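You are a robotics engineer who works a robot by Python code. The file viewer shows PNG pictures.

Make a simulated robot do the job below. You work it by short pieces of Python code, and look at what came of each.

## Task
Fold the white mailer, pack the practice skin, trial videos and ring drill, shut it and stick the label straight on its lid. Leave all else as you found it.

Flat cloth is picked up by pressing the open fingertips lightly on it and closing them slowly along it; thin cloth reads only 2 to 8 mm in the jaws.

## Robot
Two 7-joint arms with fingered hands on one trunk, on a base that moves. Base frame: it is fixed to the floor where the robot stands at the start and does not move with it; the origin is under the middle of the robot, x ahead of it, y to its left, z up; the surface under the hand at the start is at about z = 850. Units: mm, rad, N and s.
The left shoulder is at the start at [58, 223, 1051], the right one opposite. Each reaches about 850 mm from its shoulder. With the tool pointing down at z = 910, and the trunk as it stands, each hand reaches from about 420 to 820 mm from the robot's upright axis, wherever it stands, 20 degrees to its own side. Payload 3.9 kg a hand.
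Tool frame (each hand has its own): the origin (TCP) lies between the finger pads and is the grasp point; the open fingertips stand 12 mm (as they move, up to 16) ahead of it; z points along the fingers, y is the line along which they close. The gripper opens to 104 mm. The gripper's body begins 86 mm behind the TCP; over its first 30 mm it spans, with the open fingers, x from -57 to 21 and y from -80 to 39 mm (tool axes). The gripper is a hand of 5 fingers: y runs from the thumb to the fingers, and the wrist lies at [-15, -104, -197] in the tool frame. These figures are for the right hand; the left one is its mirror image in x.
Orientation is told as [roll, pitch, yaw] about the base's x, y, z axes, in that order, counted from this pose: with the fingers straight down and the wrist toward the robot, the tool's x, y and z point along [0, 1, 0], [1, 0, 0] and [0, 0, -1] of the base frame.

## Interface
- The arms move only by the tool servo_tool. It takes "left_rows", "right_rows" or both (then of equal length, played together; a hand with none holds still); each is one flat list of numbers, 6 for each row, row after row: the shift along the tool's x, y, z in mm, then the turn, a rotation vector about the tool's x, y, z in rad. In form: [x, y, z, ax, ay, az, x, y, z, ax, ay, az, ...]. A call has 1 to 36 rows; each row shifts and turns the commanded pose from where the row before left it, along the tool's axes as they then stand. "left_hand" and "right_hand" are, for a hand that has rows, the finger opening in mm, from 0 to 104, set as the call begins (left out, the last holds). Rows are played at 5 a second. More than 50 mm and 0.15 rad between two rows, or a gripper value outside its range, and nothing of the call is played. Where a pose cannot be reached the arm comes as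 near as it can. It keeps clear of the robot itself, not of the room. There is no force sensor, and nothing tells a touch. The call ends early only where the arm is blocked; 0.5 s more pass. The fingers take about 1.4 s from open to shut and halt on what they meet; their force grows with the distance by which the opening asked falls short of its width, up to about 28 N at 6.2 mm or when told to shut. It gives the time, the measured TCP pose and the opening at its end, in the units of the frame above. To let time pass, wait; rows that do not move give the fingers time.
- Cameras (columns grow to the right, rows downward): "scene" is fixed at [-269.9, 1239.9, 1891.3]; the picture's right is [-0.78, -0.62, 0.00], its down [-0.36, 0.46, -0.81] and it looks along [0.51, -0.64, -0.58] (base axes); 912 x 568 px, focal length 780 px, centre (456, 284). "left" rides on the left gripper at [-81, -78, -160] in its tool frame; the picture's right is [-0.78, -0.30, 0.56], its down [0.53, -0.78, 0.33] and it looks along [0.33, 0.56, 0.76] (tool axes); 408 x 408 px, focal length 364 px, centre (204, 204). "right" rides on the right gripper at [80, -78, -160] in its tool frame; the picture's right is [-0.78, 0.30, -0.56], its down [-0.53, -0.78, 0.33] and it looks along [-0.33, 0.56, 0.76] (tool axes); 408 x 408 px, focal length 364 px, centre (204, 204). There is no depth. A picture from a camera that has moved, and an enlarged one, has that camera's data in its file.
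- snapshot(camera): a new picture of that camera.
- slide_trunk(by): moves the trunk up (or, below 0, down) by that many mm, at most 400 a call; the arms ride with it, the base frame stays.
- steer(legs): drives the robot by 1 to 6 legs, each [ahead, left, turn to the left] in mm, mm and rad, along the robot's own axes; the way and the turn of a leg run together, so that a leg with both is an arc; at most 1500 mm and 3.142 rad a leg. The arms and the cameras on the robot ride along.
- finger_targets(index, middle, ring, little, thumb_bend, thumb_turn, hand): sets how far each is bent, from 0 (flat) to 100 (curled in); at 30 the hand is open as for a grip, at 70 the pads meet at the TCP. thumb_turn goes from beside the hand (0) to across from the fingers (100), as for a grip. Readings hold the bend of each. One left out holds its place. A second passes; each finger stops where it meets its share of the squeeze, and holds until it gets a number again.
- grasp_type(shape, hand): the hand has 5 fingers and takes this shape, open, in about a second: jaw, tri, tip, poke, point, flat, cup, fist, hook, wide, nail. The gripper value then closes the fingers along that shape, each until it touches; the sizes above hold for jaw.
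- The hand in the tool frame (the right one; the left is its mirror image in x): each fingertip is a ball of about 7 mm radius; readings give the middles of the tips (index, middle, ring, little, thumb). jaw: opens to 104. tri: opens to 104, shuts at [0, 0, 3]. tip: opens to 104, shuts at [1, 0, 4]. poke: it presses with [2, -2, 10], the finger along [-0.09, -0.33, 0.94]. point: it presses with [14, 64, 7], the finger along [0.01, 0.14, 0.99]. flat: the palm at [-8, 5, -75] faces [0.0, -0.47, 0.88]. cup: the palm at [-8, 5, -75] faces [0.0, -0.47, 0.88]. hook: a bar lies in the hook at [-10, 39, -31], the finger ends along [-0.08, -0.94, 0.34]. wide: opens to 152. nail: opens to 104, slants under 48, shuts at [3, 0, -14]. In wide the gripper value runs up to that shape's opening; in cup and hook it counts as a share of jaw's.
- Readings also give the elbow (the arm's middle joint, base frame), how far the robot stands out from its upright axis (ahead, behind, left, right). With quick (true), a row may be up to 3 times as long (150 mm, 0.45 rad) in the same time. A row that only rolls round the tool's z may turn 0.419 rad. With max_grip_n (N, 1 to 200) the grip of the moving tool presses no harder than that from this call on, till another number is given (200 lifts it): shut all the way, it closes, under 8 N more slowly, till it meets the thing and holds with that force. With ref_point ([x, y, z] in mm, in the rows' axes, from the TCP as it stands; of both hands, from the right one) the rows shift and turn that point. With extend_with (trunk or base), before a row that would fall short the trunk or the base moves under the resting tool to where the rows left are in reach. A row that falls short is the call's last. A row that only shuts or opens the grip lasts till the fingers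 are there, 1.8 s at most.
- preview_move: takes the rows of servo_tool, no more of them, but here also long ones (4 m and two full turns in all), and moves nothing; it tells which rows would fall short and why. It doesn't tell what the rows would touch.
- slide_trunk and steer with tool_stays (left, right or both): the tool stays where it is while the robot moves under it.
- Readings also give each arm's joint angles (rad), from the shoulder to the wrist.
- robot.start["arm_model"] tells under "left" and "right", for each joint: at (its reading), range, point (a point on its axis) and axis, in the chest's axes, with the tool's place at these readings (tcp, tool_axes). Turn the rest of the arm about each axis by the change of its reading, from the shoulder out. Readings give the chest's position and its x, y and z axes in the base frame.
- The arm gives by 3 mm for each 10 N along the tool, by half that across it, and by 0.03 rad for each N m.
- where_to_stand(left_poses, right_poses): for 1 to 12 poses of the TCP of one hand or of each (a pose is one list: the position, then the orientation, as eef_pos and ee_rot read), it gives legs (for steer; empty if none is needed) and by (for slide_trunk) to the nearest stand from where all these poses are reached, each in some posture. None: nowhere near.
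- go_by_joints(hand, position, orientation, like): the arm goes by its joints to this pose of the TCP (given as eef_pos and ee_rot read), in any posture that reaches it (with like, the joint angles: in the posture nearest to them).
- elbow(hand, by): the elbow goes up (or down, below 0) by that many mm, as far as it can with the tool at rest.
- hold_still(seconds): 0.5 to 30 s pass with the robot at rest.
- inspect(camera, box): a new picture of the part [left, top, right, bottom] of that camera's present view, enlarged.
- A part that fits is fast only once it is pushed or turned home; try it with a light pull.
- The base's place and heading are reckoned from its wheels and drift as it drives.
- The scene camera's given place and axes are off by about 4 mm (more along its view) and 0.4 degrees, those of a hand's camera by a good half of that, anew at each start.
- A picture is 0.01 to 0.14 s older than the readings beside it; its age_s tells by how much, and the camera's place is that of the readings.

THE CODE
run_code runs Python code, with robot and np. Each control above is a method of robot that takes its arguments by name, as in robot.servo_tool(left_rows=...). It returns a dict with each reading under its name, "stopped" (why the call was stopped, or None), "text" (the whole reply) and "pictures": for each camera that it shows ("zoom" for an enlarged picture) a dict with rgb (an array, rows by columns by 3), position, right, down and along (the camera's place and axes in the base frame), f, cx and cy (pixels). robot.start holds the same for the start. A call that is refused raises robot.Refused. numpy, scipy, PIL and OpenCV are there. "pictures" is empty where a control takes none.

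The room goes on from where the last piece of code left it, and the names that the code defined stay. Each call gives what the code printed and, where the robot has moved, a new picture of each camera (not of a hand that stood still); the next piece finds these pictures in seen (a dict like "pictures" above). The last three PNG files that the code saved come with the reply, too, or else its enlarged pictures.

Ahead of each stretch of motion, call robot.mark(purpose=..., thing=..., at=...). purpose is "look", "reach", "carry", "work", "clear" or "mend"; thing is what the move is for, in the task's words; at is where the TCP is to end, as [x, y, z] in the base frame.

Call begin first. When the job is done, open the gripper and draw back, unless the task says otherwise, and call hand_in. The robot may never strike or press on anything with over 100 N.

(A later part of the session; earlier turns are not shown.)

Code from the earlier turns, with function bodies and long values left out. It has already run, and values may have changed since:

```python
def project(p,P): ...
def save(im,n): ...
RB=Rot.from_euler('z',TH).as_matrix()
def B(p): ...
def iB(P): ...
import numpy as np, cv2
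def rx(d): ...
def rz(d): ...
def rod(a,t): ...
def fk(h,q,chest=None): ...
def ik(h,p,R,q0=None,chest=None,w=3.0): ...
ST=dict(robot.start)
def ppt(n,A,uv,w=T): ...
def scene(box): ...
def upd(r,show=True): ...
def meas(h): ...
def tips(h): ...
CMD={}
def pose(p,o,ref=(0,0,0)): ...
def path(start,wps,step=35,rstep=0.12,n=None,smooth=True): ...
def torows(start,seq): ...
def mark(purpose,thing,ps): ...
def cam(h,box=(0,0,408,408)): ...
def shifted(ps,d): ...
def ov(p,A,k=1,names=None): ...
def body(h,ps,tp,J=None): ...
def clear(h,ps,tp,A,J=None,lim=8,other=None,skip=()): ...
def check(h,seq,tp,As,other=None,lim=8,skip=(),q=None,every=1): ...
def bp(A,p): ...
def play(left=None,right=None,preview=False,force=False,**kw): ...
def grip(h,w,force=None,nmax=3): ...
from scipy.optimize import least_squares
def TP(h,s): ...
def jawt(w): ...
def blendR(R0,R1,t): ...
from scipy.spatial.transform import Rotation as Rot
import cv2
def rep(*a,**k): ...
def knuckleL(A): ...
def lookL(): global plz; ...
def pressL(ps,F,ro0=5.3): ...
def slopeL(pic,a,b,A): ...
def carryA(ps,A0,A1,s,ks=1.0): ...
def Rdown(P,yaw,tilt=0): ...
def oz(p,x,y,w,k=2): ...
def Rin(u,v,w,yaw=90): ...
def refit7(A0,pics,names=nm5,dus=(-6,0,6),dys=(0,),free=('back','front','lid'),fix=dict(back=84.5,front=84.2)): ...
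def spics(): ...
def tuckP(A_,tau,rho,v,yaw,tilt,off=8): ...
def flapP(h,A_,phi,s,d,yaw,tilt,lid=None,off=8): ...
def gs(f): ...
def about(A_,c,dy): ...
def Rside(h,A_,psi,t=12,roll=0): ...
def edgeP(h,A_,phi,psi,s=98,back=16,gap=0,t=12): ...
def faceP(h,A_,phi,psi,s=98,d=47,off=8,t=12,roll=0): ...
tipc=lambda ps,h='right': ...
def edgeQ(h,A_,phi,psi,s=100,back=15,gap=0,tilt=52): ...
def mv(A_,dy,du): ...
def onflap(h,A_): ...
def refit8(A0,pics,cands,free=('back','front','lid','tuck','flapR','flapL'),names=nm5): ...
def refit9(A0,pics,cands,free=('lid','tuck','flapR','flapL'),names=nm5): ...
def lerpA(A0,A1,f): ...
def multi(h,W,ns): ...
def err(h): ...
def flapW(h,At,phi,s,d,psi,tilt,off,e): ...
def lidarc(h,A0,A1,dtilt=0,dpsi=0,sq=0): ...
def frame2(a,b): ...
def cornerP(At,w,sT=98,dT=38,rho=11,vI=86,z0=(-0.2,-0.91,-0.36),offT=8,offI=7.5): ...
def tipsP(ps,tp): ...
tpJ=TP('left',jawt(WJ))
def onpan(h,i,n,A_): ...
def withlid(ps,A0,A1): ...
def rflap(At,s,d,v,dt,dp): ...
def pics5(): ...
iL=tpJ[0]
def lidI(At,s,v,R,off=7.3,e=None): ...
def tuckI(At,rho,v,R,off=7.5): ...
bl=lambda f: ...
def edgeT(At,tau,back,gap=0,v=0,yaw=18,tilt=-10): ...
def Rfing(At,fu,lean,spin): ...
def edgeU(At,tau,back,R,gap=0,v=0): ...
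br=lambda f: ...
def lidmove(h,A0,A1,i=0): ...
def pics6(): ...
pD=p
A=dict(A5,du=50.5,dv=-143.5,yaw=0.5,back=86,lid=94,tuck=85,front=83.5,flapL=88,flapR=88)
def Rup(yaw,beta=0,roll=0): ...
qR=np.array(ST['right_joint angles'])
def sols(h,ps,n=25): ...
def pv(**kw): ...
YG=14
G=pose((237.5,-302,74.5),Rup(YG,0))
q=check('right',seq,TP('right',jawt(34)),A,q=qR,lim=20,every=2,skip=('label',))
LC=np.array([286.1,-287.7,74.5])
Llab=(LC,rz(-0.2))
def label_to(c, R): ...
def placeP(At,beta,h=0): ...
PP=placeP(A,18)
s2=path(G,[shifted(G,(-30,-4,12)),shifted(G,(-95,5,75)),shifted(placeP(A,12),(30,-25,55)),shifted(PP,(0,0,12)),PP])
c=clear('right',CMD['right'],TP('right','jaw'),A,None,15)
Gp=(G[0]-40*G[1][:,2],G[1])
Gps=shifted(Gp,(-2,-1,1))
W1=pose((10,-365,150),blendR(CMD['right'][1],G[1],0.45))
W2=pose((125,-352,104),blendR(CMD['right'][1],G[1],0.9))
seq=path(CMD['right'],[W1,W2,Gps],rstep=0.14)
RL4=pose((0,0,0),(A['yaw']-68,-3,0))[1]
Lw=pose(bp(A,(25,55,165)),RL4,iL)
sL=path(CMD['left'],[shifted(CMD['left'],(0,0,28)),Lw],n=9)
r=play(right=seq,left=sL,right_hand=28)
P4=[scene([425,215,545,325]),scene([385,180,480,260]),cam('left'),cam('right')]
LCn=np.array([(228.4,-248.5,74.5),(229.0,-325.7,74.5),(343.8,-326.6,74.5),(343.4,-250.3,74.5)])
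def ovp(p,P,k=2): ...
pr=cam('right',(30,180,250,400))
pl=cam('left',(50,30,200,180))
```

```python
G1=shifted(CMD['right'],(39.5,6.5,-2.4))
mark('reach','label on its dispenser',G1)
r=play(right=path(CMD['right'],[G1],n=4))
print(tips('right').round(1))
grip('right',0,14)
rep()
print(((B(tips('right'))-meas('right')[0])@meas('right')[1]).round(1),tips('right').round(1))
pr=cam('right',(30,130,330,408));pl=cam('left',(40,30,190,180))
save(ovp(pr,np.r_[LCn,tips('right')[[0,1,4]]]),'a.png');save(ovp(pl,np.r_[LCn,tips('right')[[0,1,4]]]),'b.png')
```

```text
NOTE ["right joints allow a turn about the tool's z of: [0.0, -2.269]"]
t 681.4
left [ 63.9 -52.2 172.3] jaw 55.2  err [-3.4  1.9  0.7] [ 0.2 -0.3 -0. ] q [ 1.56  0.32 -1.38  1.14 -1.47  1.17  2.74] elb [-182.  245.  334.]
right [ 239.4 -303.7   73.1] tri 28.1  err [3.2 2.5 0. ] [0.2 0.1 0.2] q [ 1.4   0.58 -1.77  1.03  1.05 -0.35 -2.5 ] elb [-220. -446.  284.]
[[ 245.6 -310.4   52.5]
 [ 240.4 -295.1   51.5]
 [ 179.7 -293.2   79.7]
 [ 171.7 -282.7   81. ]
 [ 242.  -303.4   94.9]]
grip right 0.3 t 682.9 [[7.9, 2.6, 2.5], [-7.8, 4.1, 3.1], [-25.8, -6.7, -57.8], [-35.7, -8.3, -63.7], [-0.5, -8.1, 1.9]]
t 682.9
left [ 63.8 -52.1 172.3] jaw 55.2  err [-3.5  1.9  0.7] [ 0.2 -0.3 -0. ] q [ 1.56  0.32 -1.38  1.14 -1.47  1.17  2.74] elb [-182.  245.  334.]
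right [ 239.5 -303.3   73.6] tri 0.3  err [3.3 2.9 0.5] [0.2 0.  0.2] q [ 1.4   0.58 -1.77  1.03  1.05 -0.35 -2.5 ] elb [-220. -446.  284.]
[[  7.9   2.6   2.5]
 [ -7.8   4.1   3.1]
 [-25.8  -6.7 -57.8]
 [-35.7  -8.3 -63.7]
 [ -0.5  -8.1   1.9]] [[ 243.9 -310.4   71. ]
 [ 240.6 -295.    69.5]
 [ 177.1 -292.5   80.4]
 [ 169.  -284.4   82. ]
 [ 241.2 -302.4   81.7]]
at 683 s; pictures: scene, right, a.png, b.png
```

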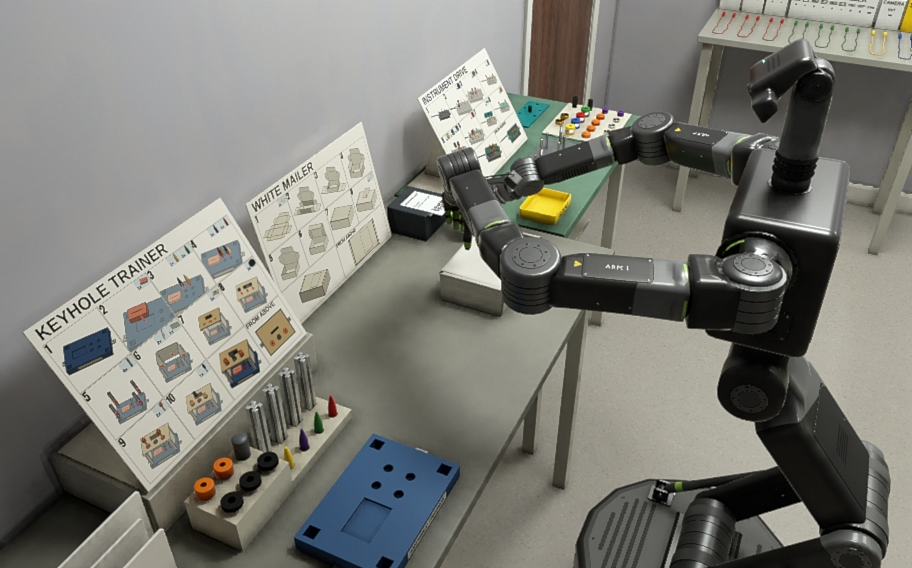

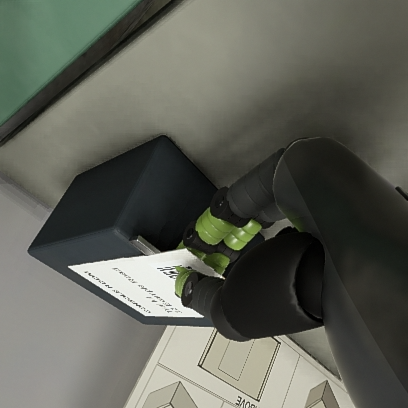

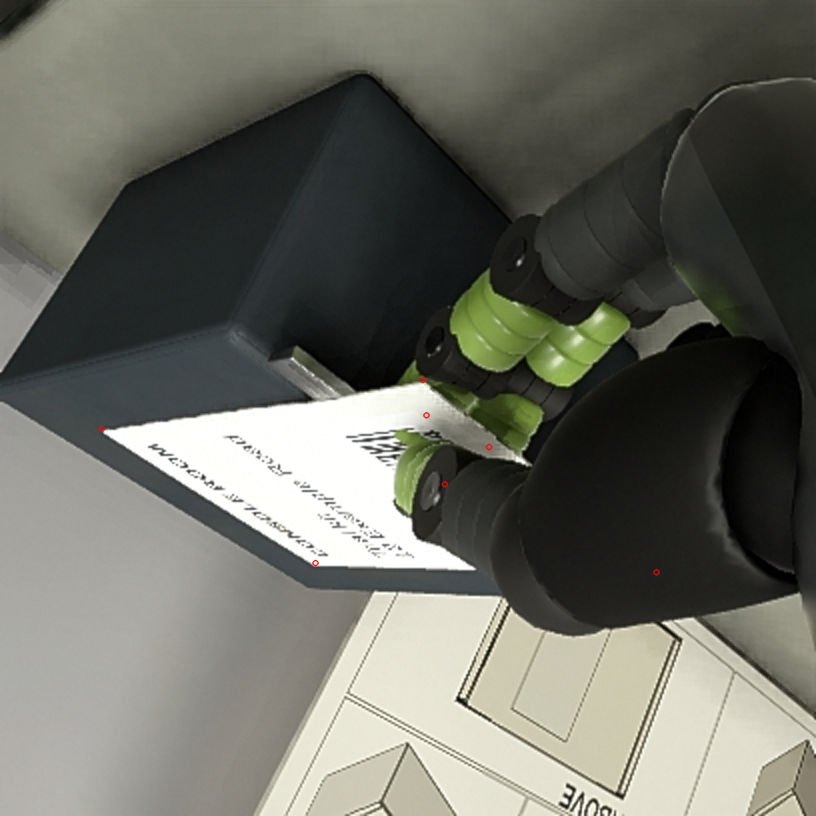

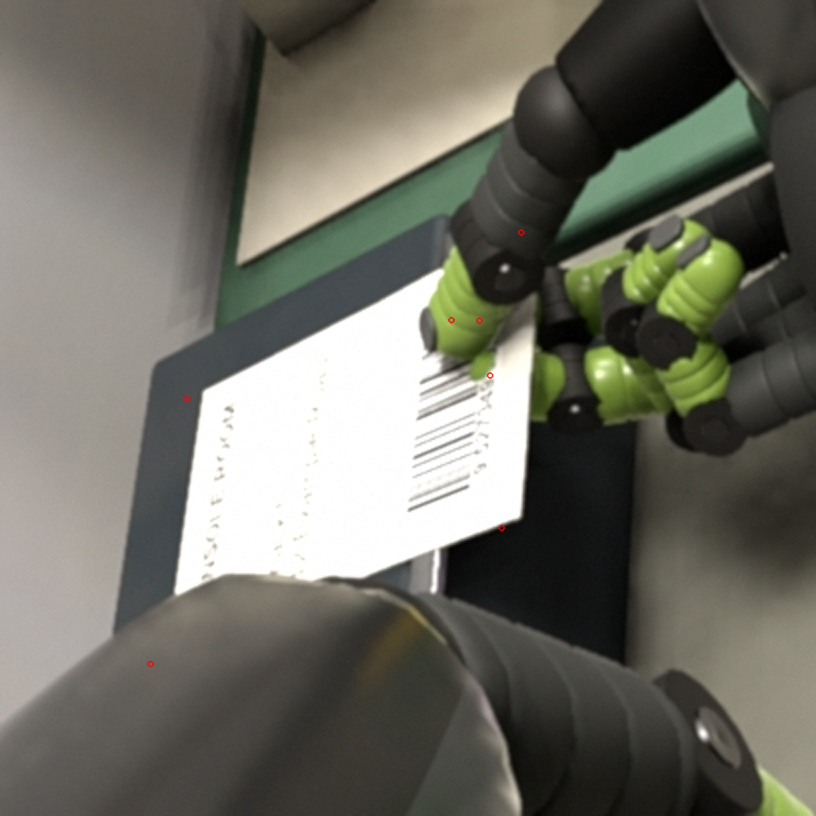

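```python
G2=shifted(CMD['right'],(-42,-3,3))
mark('carry','label: pull it off the dispenser',G2)
r=play(right=path(CMD['right'],[G2],n=5))
print(((B(tips('right'))-meas('right')[0])@meas('right')[1]).round(1),tips('right').round(1))
d=iB(meas('right')[0])-np.array([239.5,-303.3,73.6])
pr=cam('right',(30,130,330,408));pl=cam('left',(40,30,220,210));ps_=scene([385,180,480,260])
save(ovp(pr,LCn+d),'a.png');save(ovp(pl,LCn+d),'b.png');save(ovp(ps_,LCn+d,1),'c.png')
```

```text
NOTE ["right joints allow a turn about the tool's z of: [0.175, -3.142]"]
t 684.6
left [ 63.4 -52.5 172.4] jaw 55.2  err [-3.9  1.6  0.8] [ 0.2 -0.3 -0. ] q [ 1.56  0.32 -1.38  1.14 -1.47  1.17  2.74] elb [-182.  245.  334.]
right [ 195.5 -307.2   75.2] tri 0.3  err [ 1.3  2.  -0.9] [0.2 0.1 0.3] q [ 1.36  0.72 -1.69  1.3   0.77 -0.45 -2.28] elb [-246. -488.  279.]
[[  7.9   2.6   2.5]
 [ -8.7   3.9   4. ]
 [-25.4  -5.5 -65.3]
 [-36.8  -6.  -70.5]
 [ -0.4  -3.6   2.2]] [[ 199.9 -314.3   72.6]
 [ 197.2 -297.8   71.3]
 [ 126.  -298.7   80.8]
 [ 118.1 -289.    81.3]
 [ 197.6 -306.3   78.8]]
at 685 s; pictures: scene, right, a.png, b.png, c.png
```

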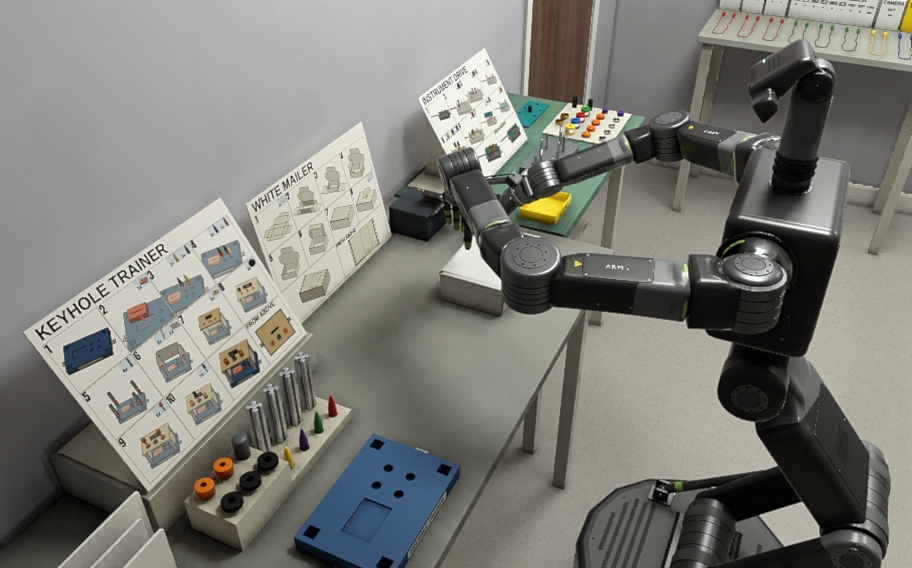

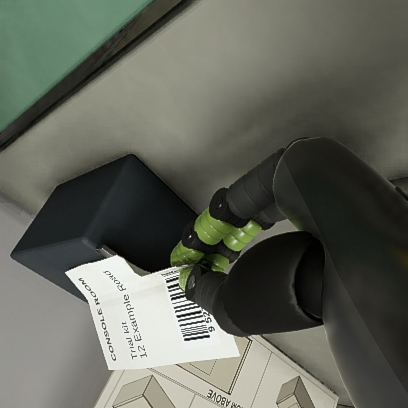

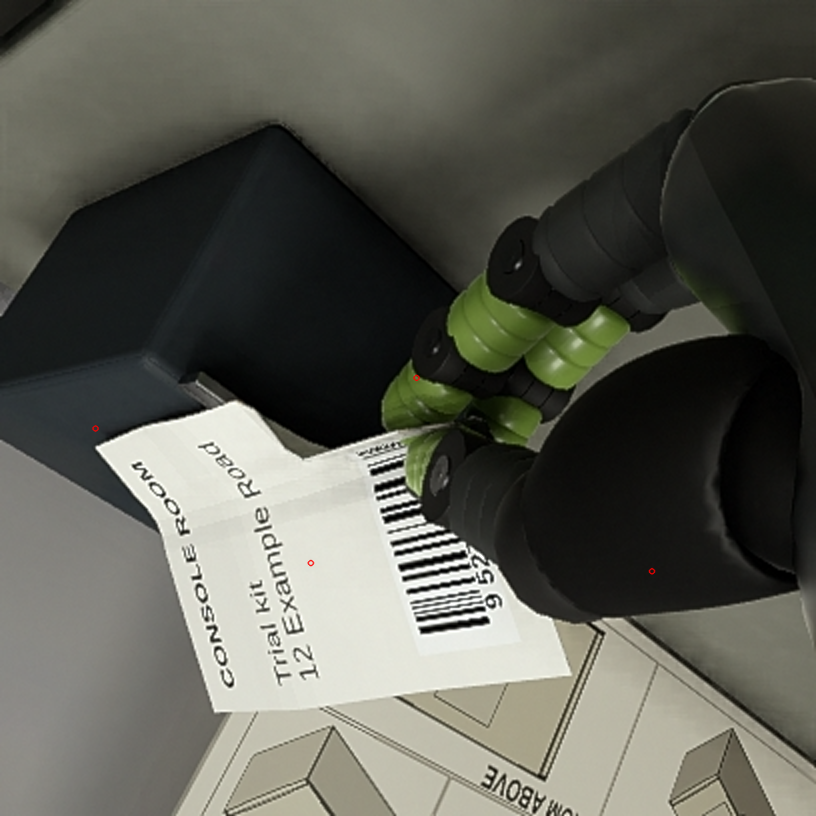

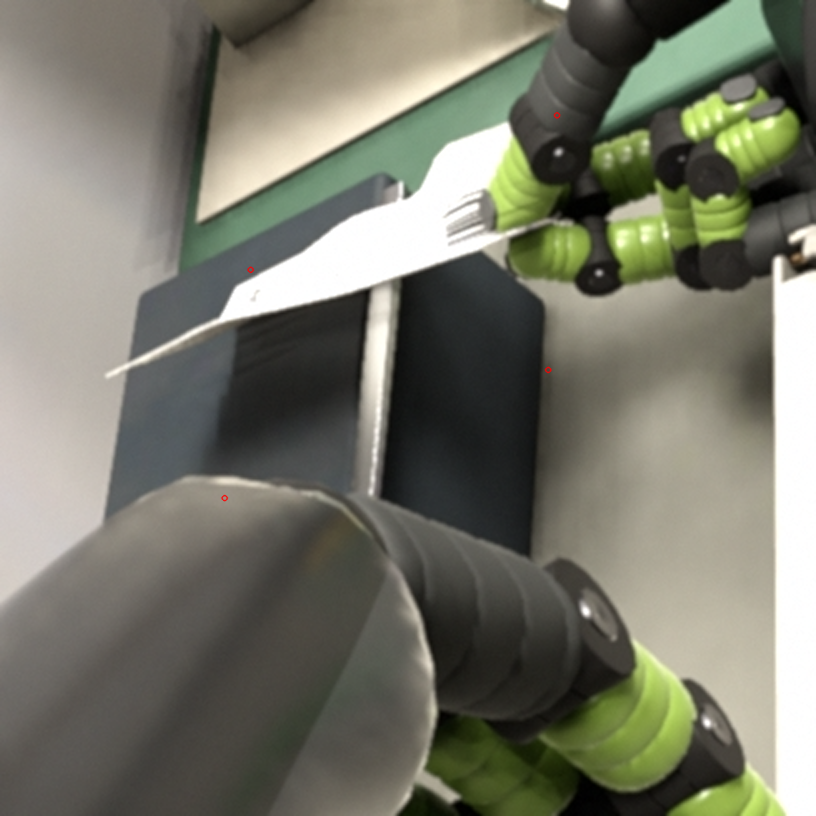

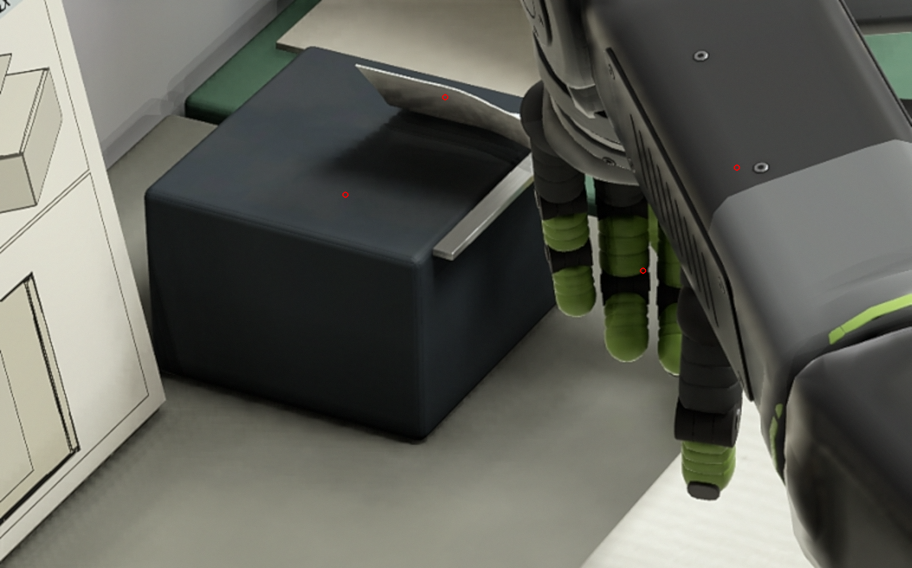

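```python
Rc=Rup(YG,0);Rc=RB@rod(np.array([0,1.,0]),np.radians(10))@RB.T@Rc
C1=shifted(CMD['right'],(-25,-2,58));C2=pose((95,-262,160),blendR(CMD['right'][1],Rc,0.5));C3=pose((12,-196,152),Rc)
seq=path(CMD['right'],[C1,C2,C3],n=13)
L2=shifted(CMD['left'],(12,28,8))
tpRm=(B(tips('right'))-meas('right')[0])@meas('right')[1]
check('right',seq,tpRm,A,q=np.array(ST['right_joint angles']),lim=15,every=2,skip=('label',),other=body('left',L2,tpJ))
mark('carry','label to the lid',C3)
r=play(right=seq,left=path(CMD['left'],[L2],n=6))
pr=cam('right');pl=cam('left');ps_=scene([430,195,530,300])
print(((B(tips('right'))-meas('right')[0])@meas('right')[1]).round(1),tips('right').round(1))
save(ps_['rgb'],'a.png');save(cam('right',(20,190,260,408))['rgb'],'b.png');save(cam('left',(150,20,408,280))['rgb'],'c.png')
```

```text
0  [ 1.4  0.8 -1.8  1.4  0.8 -0.5 -2.2] elb [-250. -499.  298.] 
2  [ 1.5  0.8 -1.8  1.5  0.8 -0.6 -2.2] elb [-262. -516.  314.] 
4  [ 1.5  0.9 -1.7  1.6  0.8 -0.7 -2.2] elb [-272. -526.  319.] 
6  [ 1.5  0.9 -1.6  1.8  0.8 -0.8 -2.2] elb [-277. -530.  317.] 
8  [ 1.5  0.9 -1.6  1.9  0.8 -1.  -2.1] elb [-277. -530.  312.] 
10  [ 1.5  0.9 -1.6  2.   0.8 -1.1 -2. ] elb [-272. -525.  307.] 
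12  [ 1.4  0.8 -1.6  2.1  0.7 -1.2 -1.9] elb [-263. -514.  302.] 
NOTE ["left joints allow a turn about the tool's z of: [0.524, -0.175]", "right joints allow a turn about the tool's z of: [5.76, -1.92]"]
t 687.7
left [ 77.4 -25.2 179.3] jaw 55.2  err [-1.9  0.8 -0.3] [ 0.2 -0.3 -0. ] q [ 1.57  0.34 -1.35  1.08 -1.44  1.2   2.66] elb [-184.  251.  333.]
right [  14.3 -195.2  151.6] tri 0.3  err [ 2.3  0.8 -0.4] [ 0.4  0.  -0.2] q [ 1.54  0.82 -1.67  2.12  0.75 -1.12 -1.86] elb [-263. -514.  323.]
[[  8.7   2.5   4.4]
 [ -8.6   4.1   4.4]
 [-24.2  -3.8 -65.1]
 [-36.8  -6.  -70.5]
 [ -0.4  -2.7   1. ]] [[  20.1 -202.6  148. ]
 [  15.8 -185.8  147.2]
 [ -53.  -187.4  167.4]
 [ -60.7 -176.5  171.1]
 [  15.6 -194.6  154.1]]
at 688 s; pictures: scene, right, left, a.png, b.png, c.png
```

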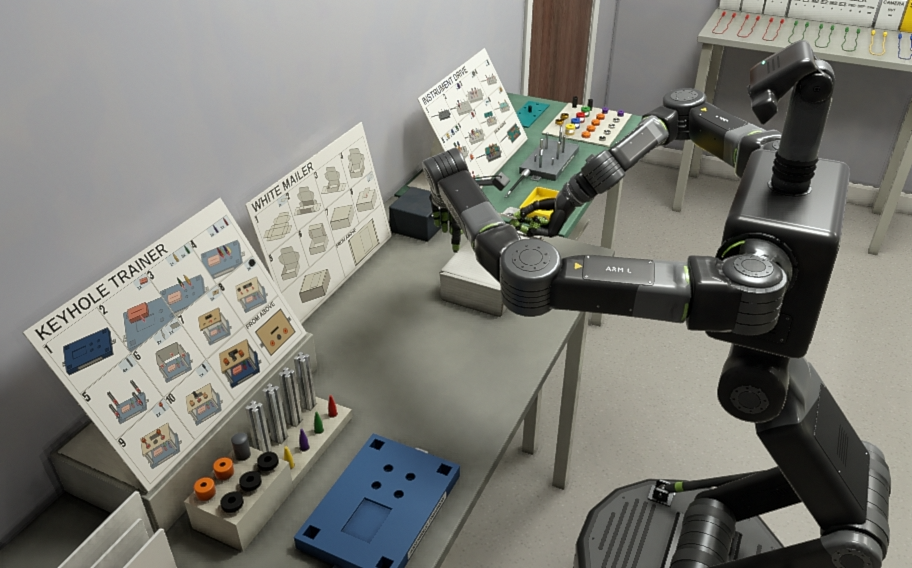

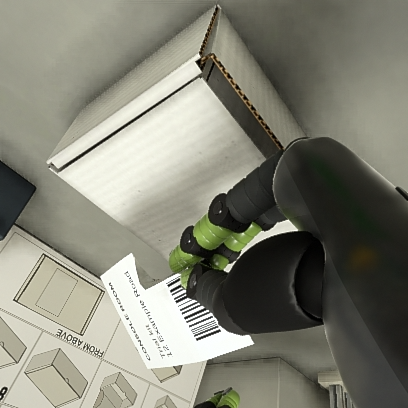

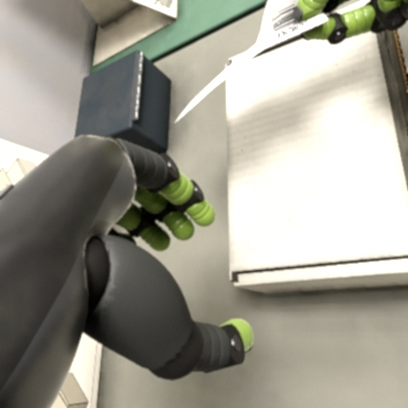

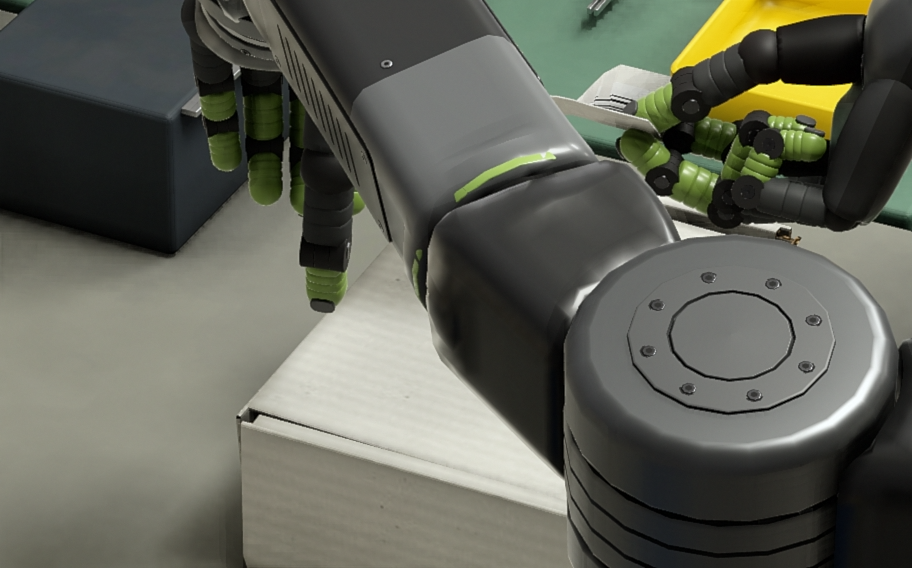

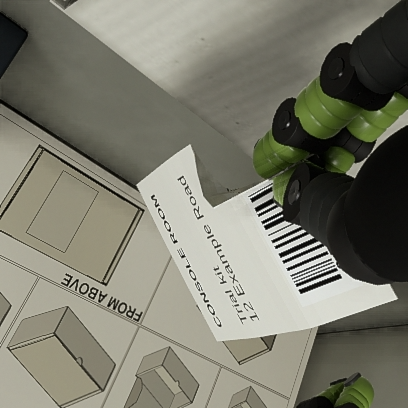

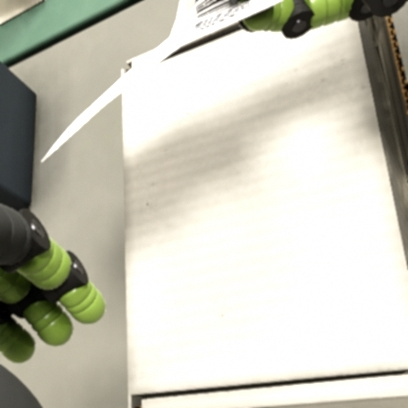

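```python
Hl=cv2.getPerspectiveTransform(np.float32([(654,365),(795,217),(377,116),(228,256)]),np.float32([(0,114*6),(76*6,114*6),(76*6,0),(0,0)]))
tex=cv2.warpPerspective(pD['rgb'],Hl,(76*6,114*6),flags=cv2.INTER_CUBIC)
save(tex,'a.png')
pz=cam('right',(90,225,265,400));save(cv2.resize(pz['rgb'],None,fx=2,fy=2,interpolation=cv2.INTER_CUBIC),'b.png')
pl=cam('left',(160,0,400,240));save(cv2.resize(pl['rgb'],None,fx=2,fy=2,interpolation=cv2.INTER_CUBIC),'c.png')
```

```text
at 688 s; pictures: a.png, b.png, c.png
```

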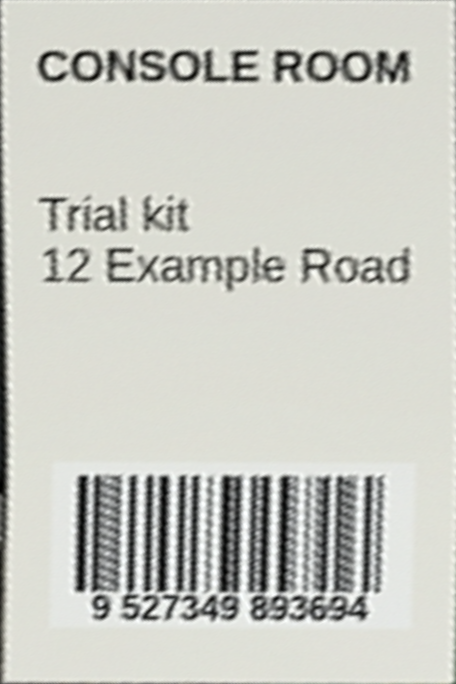

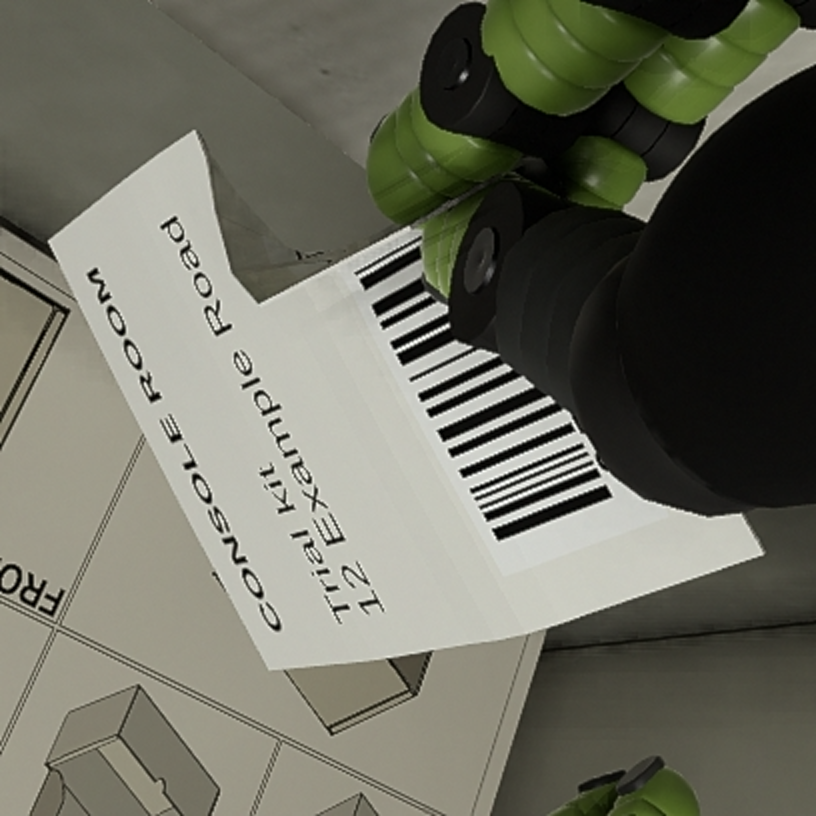

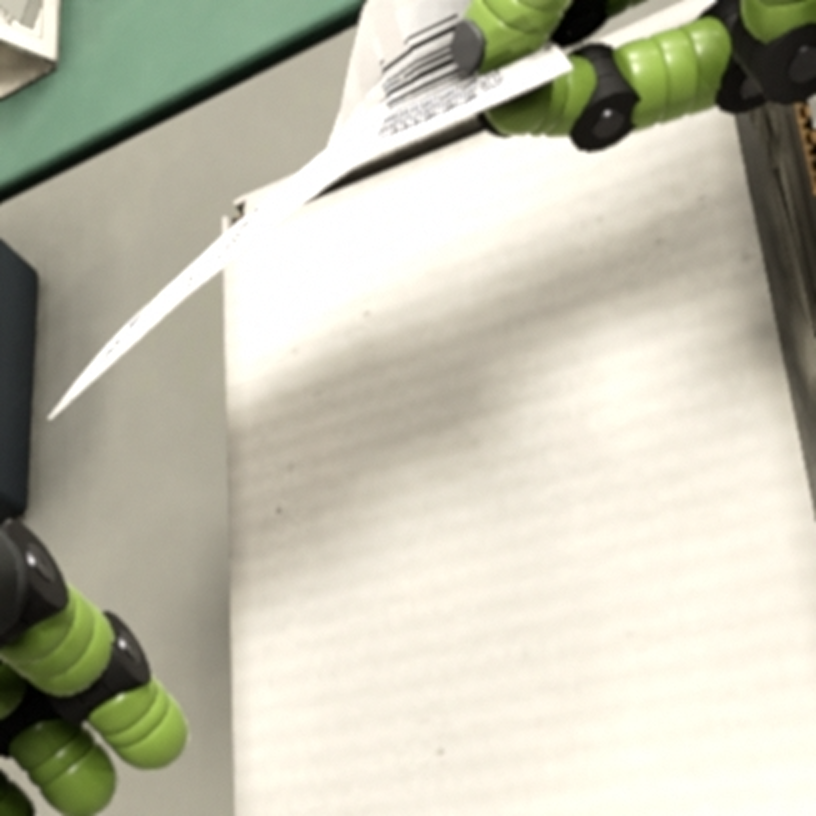

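```python
def lab_xy(tx,ty): return np.array([57-ty/6.,38-tx/6.])   # x along (far +), y left +
def sheet(par,P):
    rv,t,k,th,k2=par[:3],par[3:6],par[6]/100,par[7],par[8]/1e4
    a=np.array([np.cos(th),np.sin(th)]);b=np.array([-a[1],a[0]]);s=P@a;q=P@b
    k=k if abs(k)>1e-6 else 1e-6
    X=np.outer(np.sin(k*s)/k,np.r_[a,0])+np.outer(q,np.r_[b,0])+np.outer(-(1-np.cos(k*s))/k+k2*s**3/10,[0,0,1])
    return X@Rot.from_rotvec(rv).as_matrix().T+t
obs=[((0,0),(271,671)),((456,0),(50,243)),((0,684),(765,552)),((78,476),(500,541)),((78,592),(612,496)),((53,464),(504,574)),((40,199),(335,622)),((42,283),(383,612)),((410,83),(98,270)),((408,283),(179,224))]
Pm=np.array([lab_xy(*o[0]) for o in obs]);uv=np.array([o[1] for o in obs])/2.
thumbW=tips('right')[4];midW=tips('right')[1];cW=(thumbW+midW)/2
def f(par):
    r=(project(pz,B(sheet(par,Pm)))-uv).ravel()
    c=sheet(par,np.array([[-57+12.5,-298.7+287.7]]))[0]
    return np.r_[r,0.5*(c-cW),0.3*par[8]]
best=None
for roll in (30,50,70):
    R0=rod(np.array([0,1.,0]),np.radians(10))@rx(roll);s=least_squares(f,np.r_[Rot.from_matrix(R0).as_rotvec(),cW+[44,8,0],0.3,0,0],loss='soft_l1')
    if best is None or s.cost<best.cost: best=s
par=best.x;print(par.round(2),np.abs(f(par)).round(1))
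CN=np.array([[57,38],[57,-38],[-57,-38],[-57,38],[19,-38],[19,38],[-19,38],[0,0]],float)
X=sheet(par,CN);print(X.round(1))
print('left cam',(project(pl,B(X))*2).round())
Rl=Rot.from_rotvec(par[:3]).as_matrix();print(Rl.round(2))
```

```text
[ 6.6000e-01  1.6000e-01  2.1000e-01  6.5820e+01 -1.7249e+02  1.5495e+02
  4.4000e-01 -5.0000e-02  1.5500e+00] [0.5 0.5 0.5 1.  5.6 0.8 0.7 1.8 0.6 0.7 0.4 1.8 1.2 0.3 0.3 0.8 0.1 0.1
 1.6 0.8 3.9 0.9 1.8 0.5]
[[ 114.  -127.   171.1]
 [ 124.9 -185.4  123.6]
 [  14.8 -210.1  128.4]
 [   3.6 -150.7  174.4]
 [  89.5 -196.6  129.3]
 [  78.5 -138.2  176.6]
 [  41.7 -147.2  179.1]
 [  65.8 -172.5  154.9]]
left cam [[ 34. 448.]
 [122. 344.]
 [539.  61.]
 [566. 112.]
 [232. 243.]
 [167. 328.]
 [339. 204.]
 [274. 223.]]
[[ 0.97 -0.15  0.21]
 [ 0.24  0.77 -0.59]
 [-0.08  0.62  0.78]]
at 688 s; pictures: none, as the robot has not moved
```

```python
PmL=np.array([[57,38.],[-57,38]]);uvL=(np.array([(49,419),(570,55)])-[11,-6])/2.
def f2(par): return np.r_[f(par),0.8*(project(pl,B(sheet(par,PmL)))-uvL).ravel()]
par=least_squares(f2,par,loss='soft_l1').x;print(par.round(2),np.abs(f2(par)).round(1))
X=sheet(par,CN);print(X.round(1))
Hm=meas('right');Xt=(B(X)-Hm[0])@Hm[1]    # label marks in the tool frame
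P5=[scene([425,215,545,325]),cam('left'),cam('right')]
A6=refit8(A,P5,[dict(A,du=A['du']+a,dv=A['dv']+b,lid=94,back=86) for a,b in((0,0),(0,-3),(-2,2))],free=('back','front'),names=['lid','back','front','sideL','sideR','bottom','ridgeL','ridgeR'])
save(ov(P5[0],A6,names=['lid','sideL','front']),'a.png');save(ov(P5[1],A6,2,names=['lid','sideL','front','sideR']),'b.png');save(ov(P5[2],A6,2,names=['lid','sideL','front','sideR']),'c.png')
print([ppt('lid',A6,c,0).round(1).tolist() for c in((142,105),(142,-105),(282,-105),(282,105))])
```

```text
[ 6.9000e-01  1.4000e-01  2.2000e-01  6.2990e+01 -1.7474e+02  1.5559e+02
  3.8000e-01  1.0000e-01  9.0000e-01] [0.1 1.9 0.1 0.1 0.7 7.2 0.7 3.1 2.4 0.7 0.2 2.5 1.3 1.4 0.  1.1 0.6 1.3
 0.3 5.1 2.6 0.4 1.6 0.3 1.4 2.  4.7 0.8]
[[ 110.8 -129.3  172.8]
 [ 122.7 -186.8  124.6]
 [  12.3 -211.7  127.8]
 [   1.1 -156.   178.3]
 [  87.  -198.3  129.7]
 [  75.4 -141.   178.2]
 [  38.8 -150.6  180.8]
 [  63.  -174.7  155.6]]
{'du': 48.0, 'dv': -147.7, 'yaw': -0.8, 'back': 84.4, 'front': 84.2} n 94 inl 69 med 0.29
[[127.8, -43.9, 72.8], [124.8, -253.9, 72.8], [-15.2, -251.8, 76.6], [-12.1, -41.8, 76.6]]
at 688 s; pictures: a.png, b.png, c.png
```

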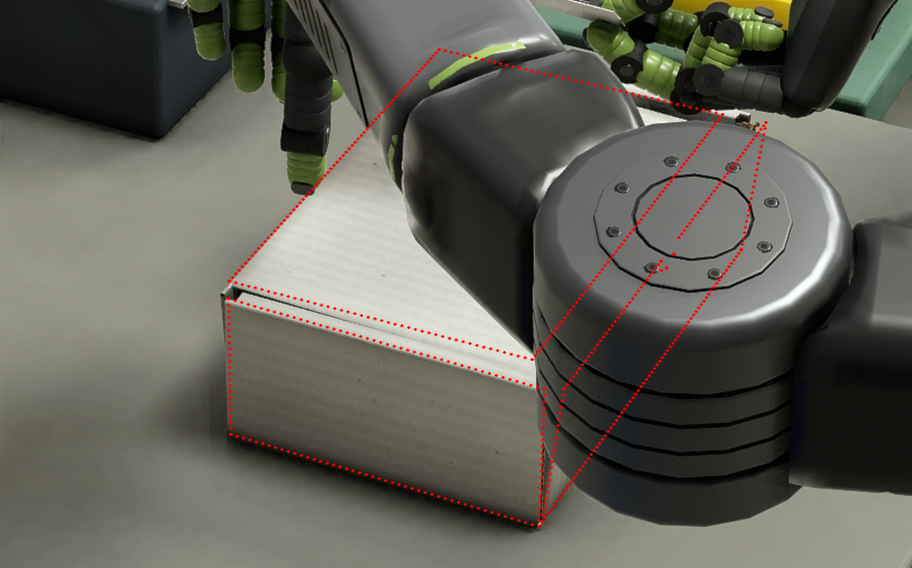

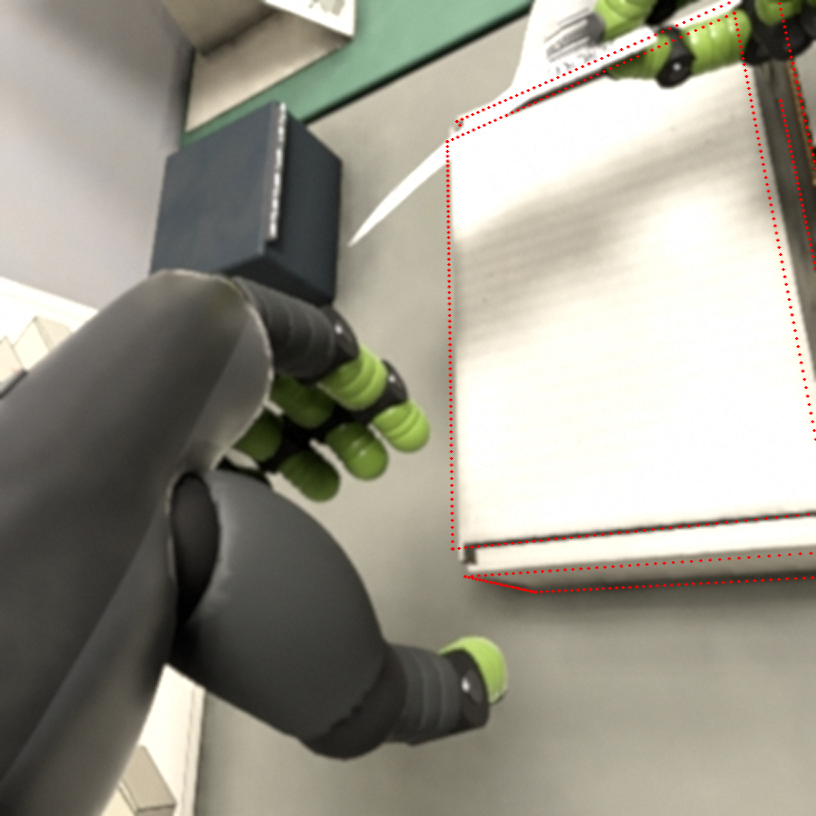

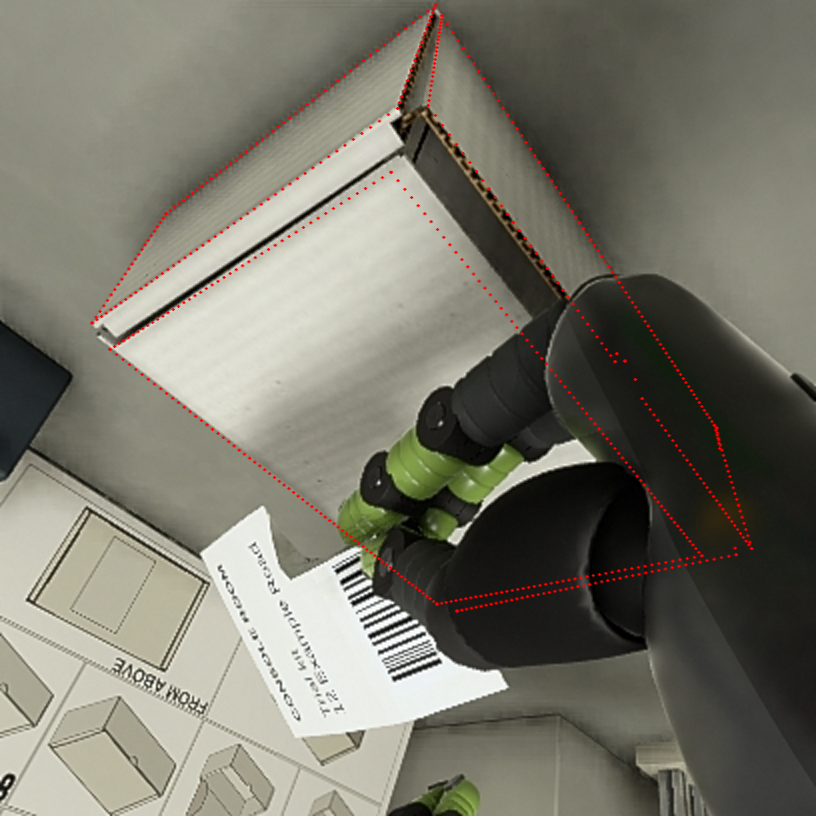

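```python
A=dict(A6,du=48.7,dv=-146,yaw=-0.4,lid=95.6)
def lab_target(Xt,beta,h,At,du=0,dv=0,dyaw=0,droll=0):
    FL,FR,NR,NL=Xt[:4];far=(FL+FR)/2;F=frame2(FL-FR,far-(NL+NR)/2)
    Rw=rz(At['yaw']+dyaw)@rod(np.array([0,1.,0]),np.radians(beta))@rx(droll)
    Fw=frame2(Rw[:,1],Rw[:,0]);P=bp(At,(78.3-13+du,-20+dv,0));P[2]=73.5+h
    return pose(P,RB@Fw@F.T,far)
tpRm=(B(tips('right'))-meas('right')[0])@meas('right')[1];qR=np.array(ST['right_joint angles'])
RLp=pose((0,0,0),(A['yaw']-68,-3,0))[1]
for b in (18,22,26):
    ps=lab_target(Xt,b,0,A);q,e,J=ik('right',ps[0],ps[1],qR)
    Lp_=pose(bp(A,(55,-20,82)),RLp,iL);ql,el,Jl=ik('left',Lp_[0],Lp_[1],np.array(ST['left_joint angles']))
    oL=body('left',Lp_,tpJ,Jl);XR=body('right',ps,tpRm,J);D=np.linalg.norm(XR[:,None,:3]-oL[None,:,:3],axis=2)-XR[:,None,3]-oL[None,:,3]
    print(b,iB(ps[0]).round(),np.round(RB.T@ps[1],2).T.tolist(),round(e),q.round(2),clear('right',ps,tpRm,A,J,16),'hands',D.min().round())
Hv=lab_target(Xt,22,32,A)
print(pv(right_rows=torows(CMD['right'],path(CMD['right'],[Hv,lab_target(Xt,22,0,A)]))))
```

```text
18 [  13. -176.  114.] [[0.19, -0.8, 0.56], [-0.38, -0.59, -0.72], [0.91, -0.08, -0.41]] 0 [ 1.76  0.27 -2.01  1.78  1.07 -1.59 -1.92] ['mid-front:10', 'mid-lid:13', 'mid-tuck:13'] hands 42.0
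22 [  16. -176.  121.] [[0.22, -0.8, 0.55], [-0.42, -0.59, -0.69], [0.88, -0.08, -0.47]] 0 [ 1.79  0.28 -2.    1.74  1.16 -1.58 -2.  ] [] hands 27.0
26 [  20. -176.  127.] [[0.26, -0.8, 0.53], [-0.47, -0.59, -0.66], [0.84, -0.08, -0.53]] 0 [ 1.81  0.27 -1.98  1.69  1.25 -1.57 -2.09] [] hands 11.0
every row is in reach
at 688 s; pictures: scene
```

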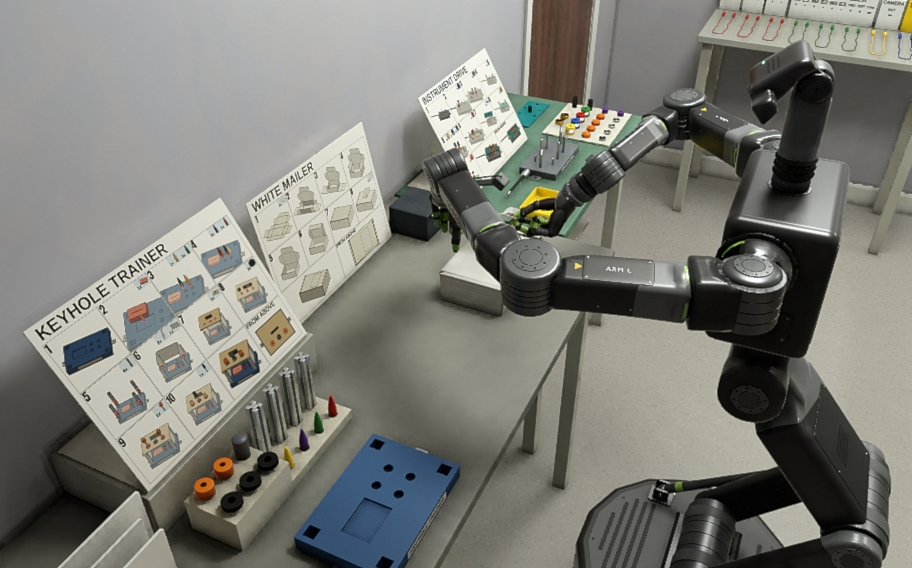

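```python
Hv=lab_target(Xt,17,30,A)
seq=path(CMD['right'],[Hv],rstep=0.1)
check('right',seq,tpRm,A,q=qR,lim=20,every=3,other=body('left',CMD['left'],tpJ,fk('left',np.array(ST['left_joint angles']),None)[2]))
mark('carry','label to the lid',Hv)
r=play(right=seq)
pr=cam('right');pl=cam('left');ps_=scene([430,195,530,300])
Xw=iB(meas('right')[0]+Xt@meas('right')[1].T);print(Xw.round(1))
LIDC=np.array([ppt('lid',A,c,0) for c in((142,105),(142,-105),(282,-105),(282,105))])
save(ovp(ps_,np.r_[Xw[:7],LIDC],1),'a.png');save(ovp(pr,np.r_[Xw[:7],LIDC]),'b.png');save(ovp(pl,np.r_[Xw[:7],LIDC]),'c.png')
```

```text
0  [ 1.5  0.8 -1.6  2.1  0.8 -1.2 -1.9] elb [-248. -500.  319.] 
3  [ 1.7  0.6 -1.8  2.   0.9 -1.4 -1.9] elb [-213. -448.  359.] 
6  [ 1.8  0.3 -2.   1.9  1.1 -1.5 -1.9] elb [-190. -382.  402.] 
7  [ 1.9  0.3 -2.   1.8  1.1 -1.6 -1.9] elb [-186. -358.  411.] 
NOTE ["right joints allow a turn about the tool's z of: [3.491, -1.571]"]
t 690.4
left [ 77.3 -24.4 179.1] jaw 55.2  err [-2.   1.6 -0.5] [ 0.1 -0.3  0. ] q [ 1.57  0.34 -1.35  1.08 -1.44  1.2   2.66] elb [-183.  250.  337.]
right [  13.6 -176.4  142.5] tri 0.3  err [ 1.3 -0.4  0.5] [ 0.2 -0.3  0.1] q [ 1.69  0.34 -1.84  1.82  1.   -1.73 -1.99] elb [-181. -375.  362.]
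[[ 115.6 -128.6  104.7]
 [ 115.2 -204.5  104.4]
 [   6.3 -203.6  135.5]
 [   7.7 -127.7  138.7]
 [  80.6 -204.3  119.7]
 [  81.3 -128.3  120.4]
 [  45.4 -128.1  132.7]
 [  63.1 -166.2  126.7]]
at 690 s; pictures: scene, right, a.png, b.png, c.png
```

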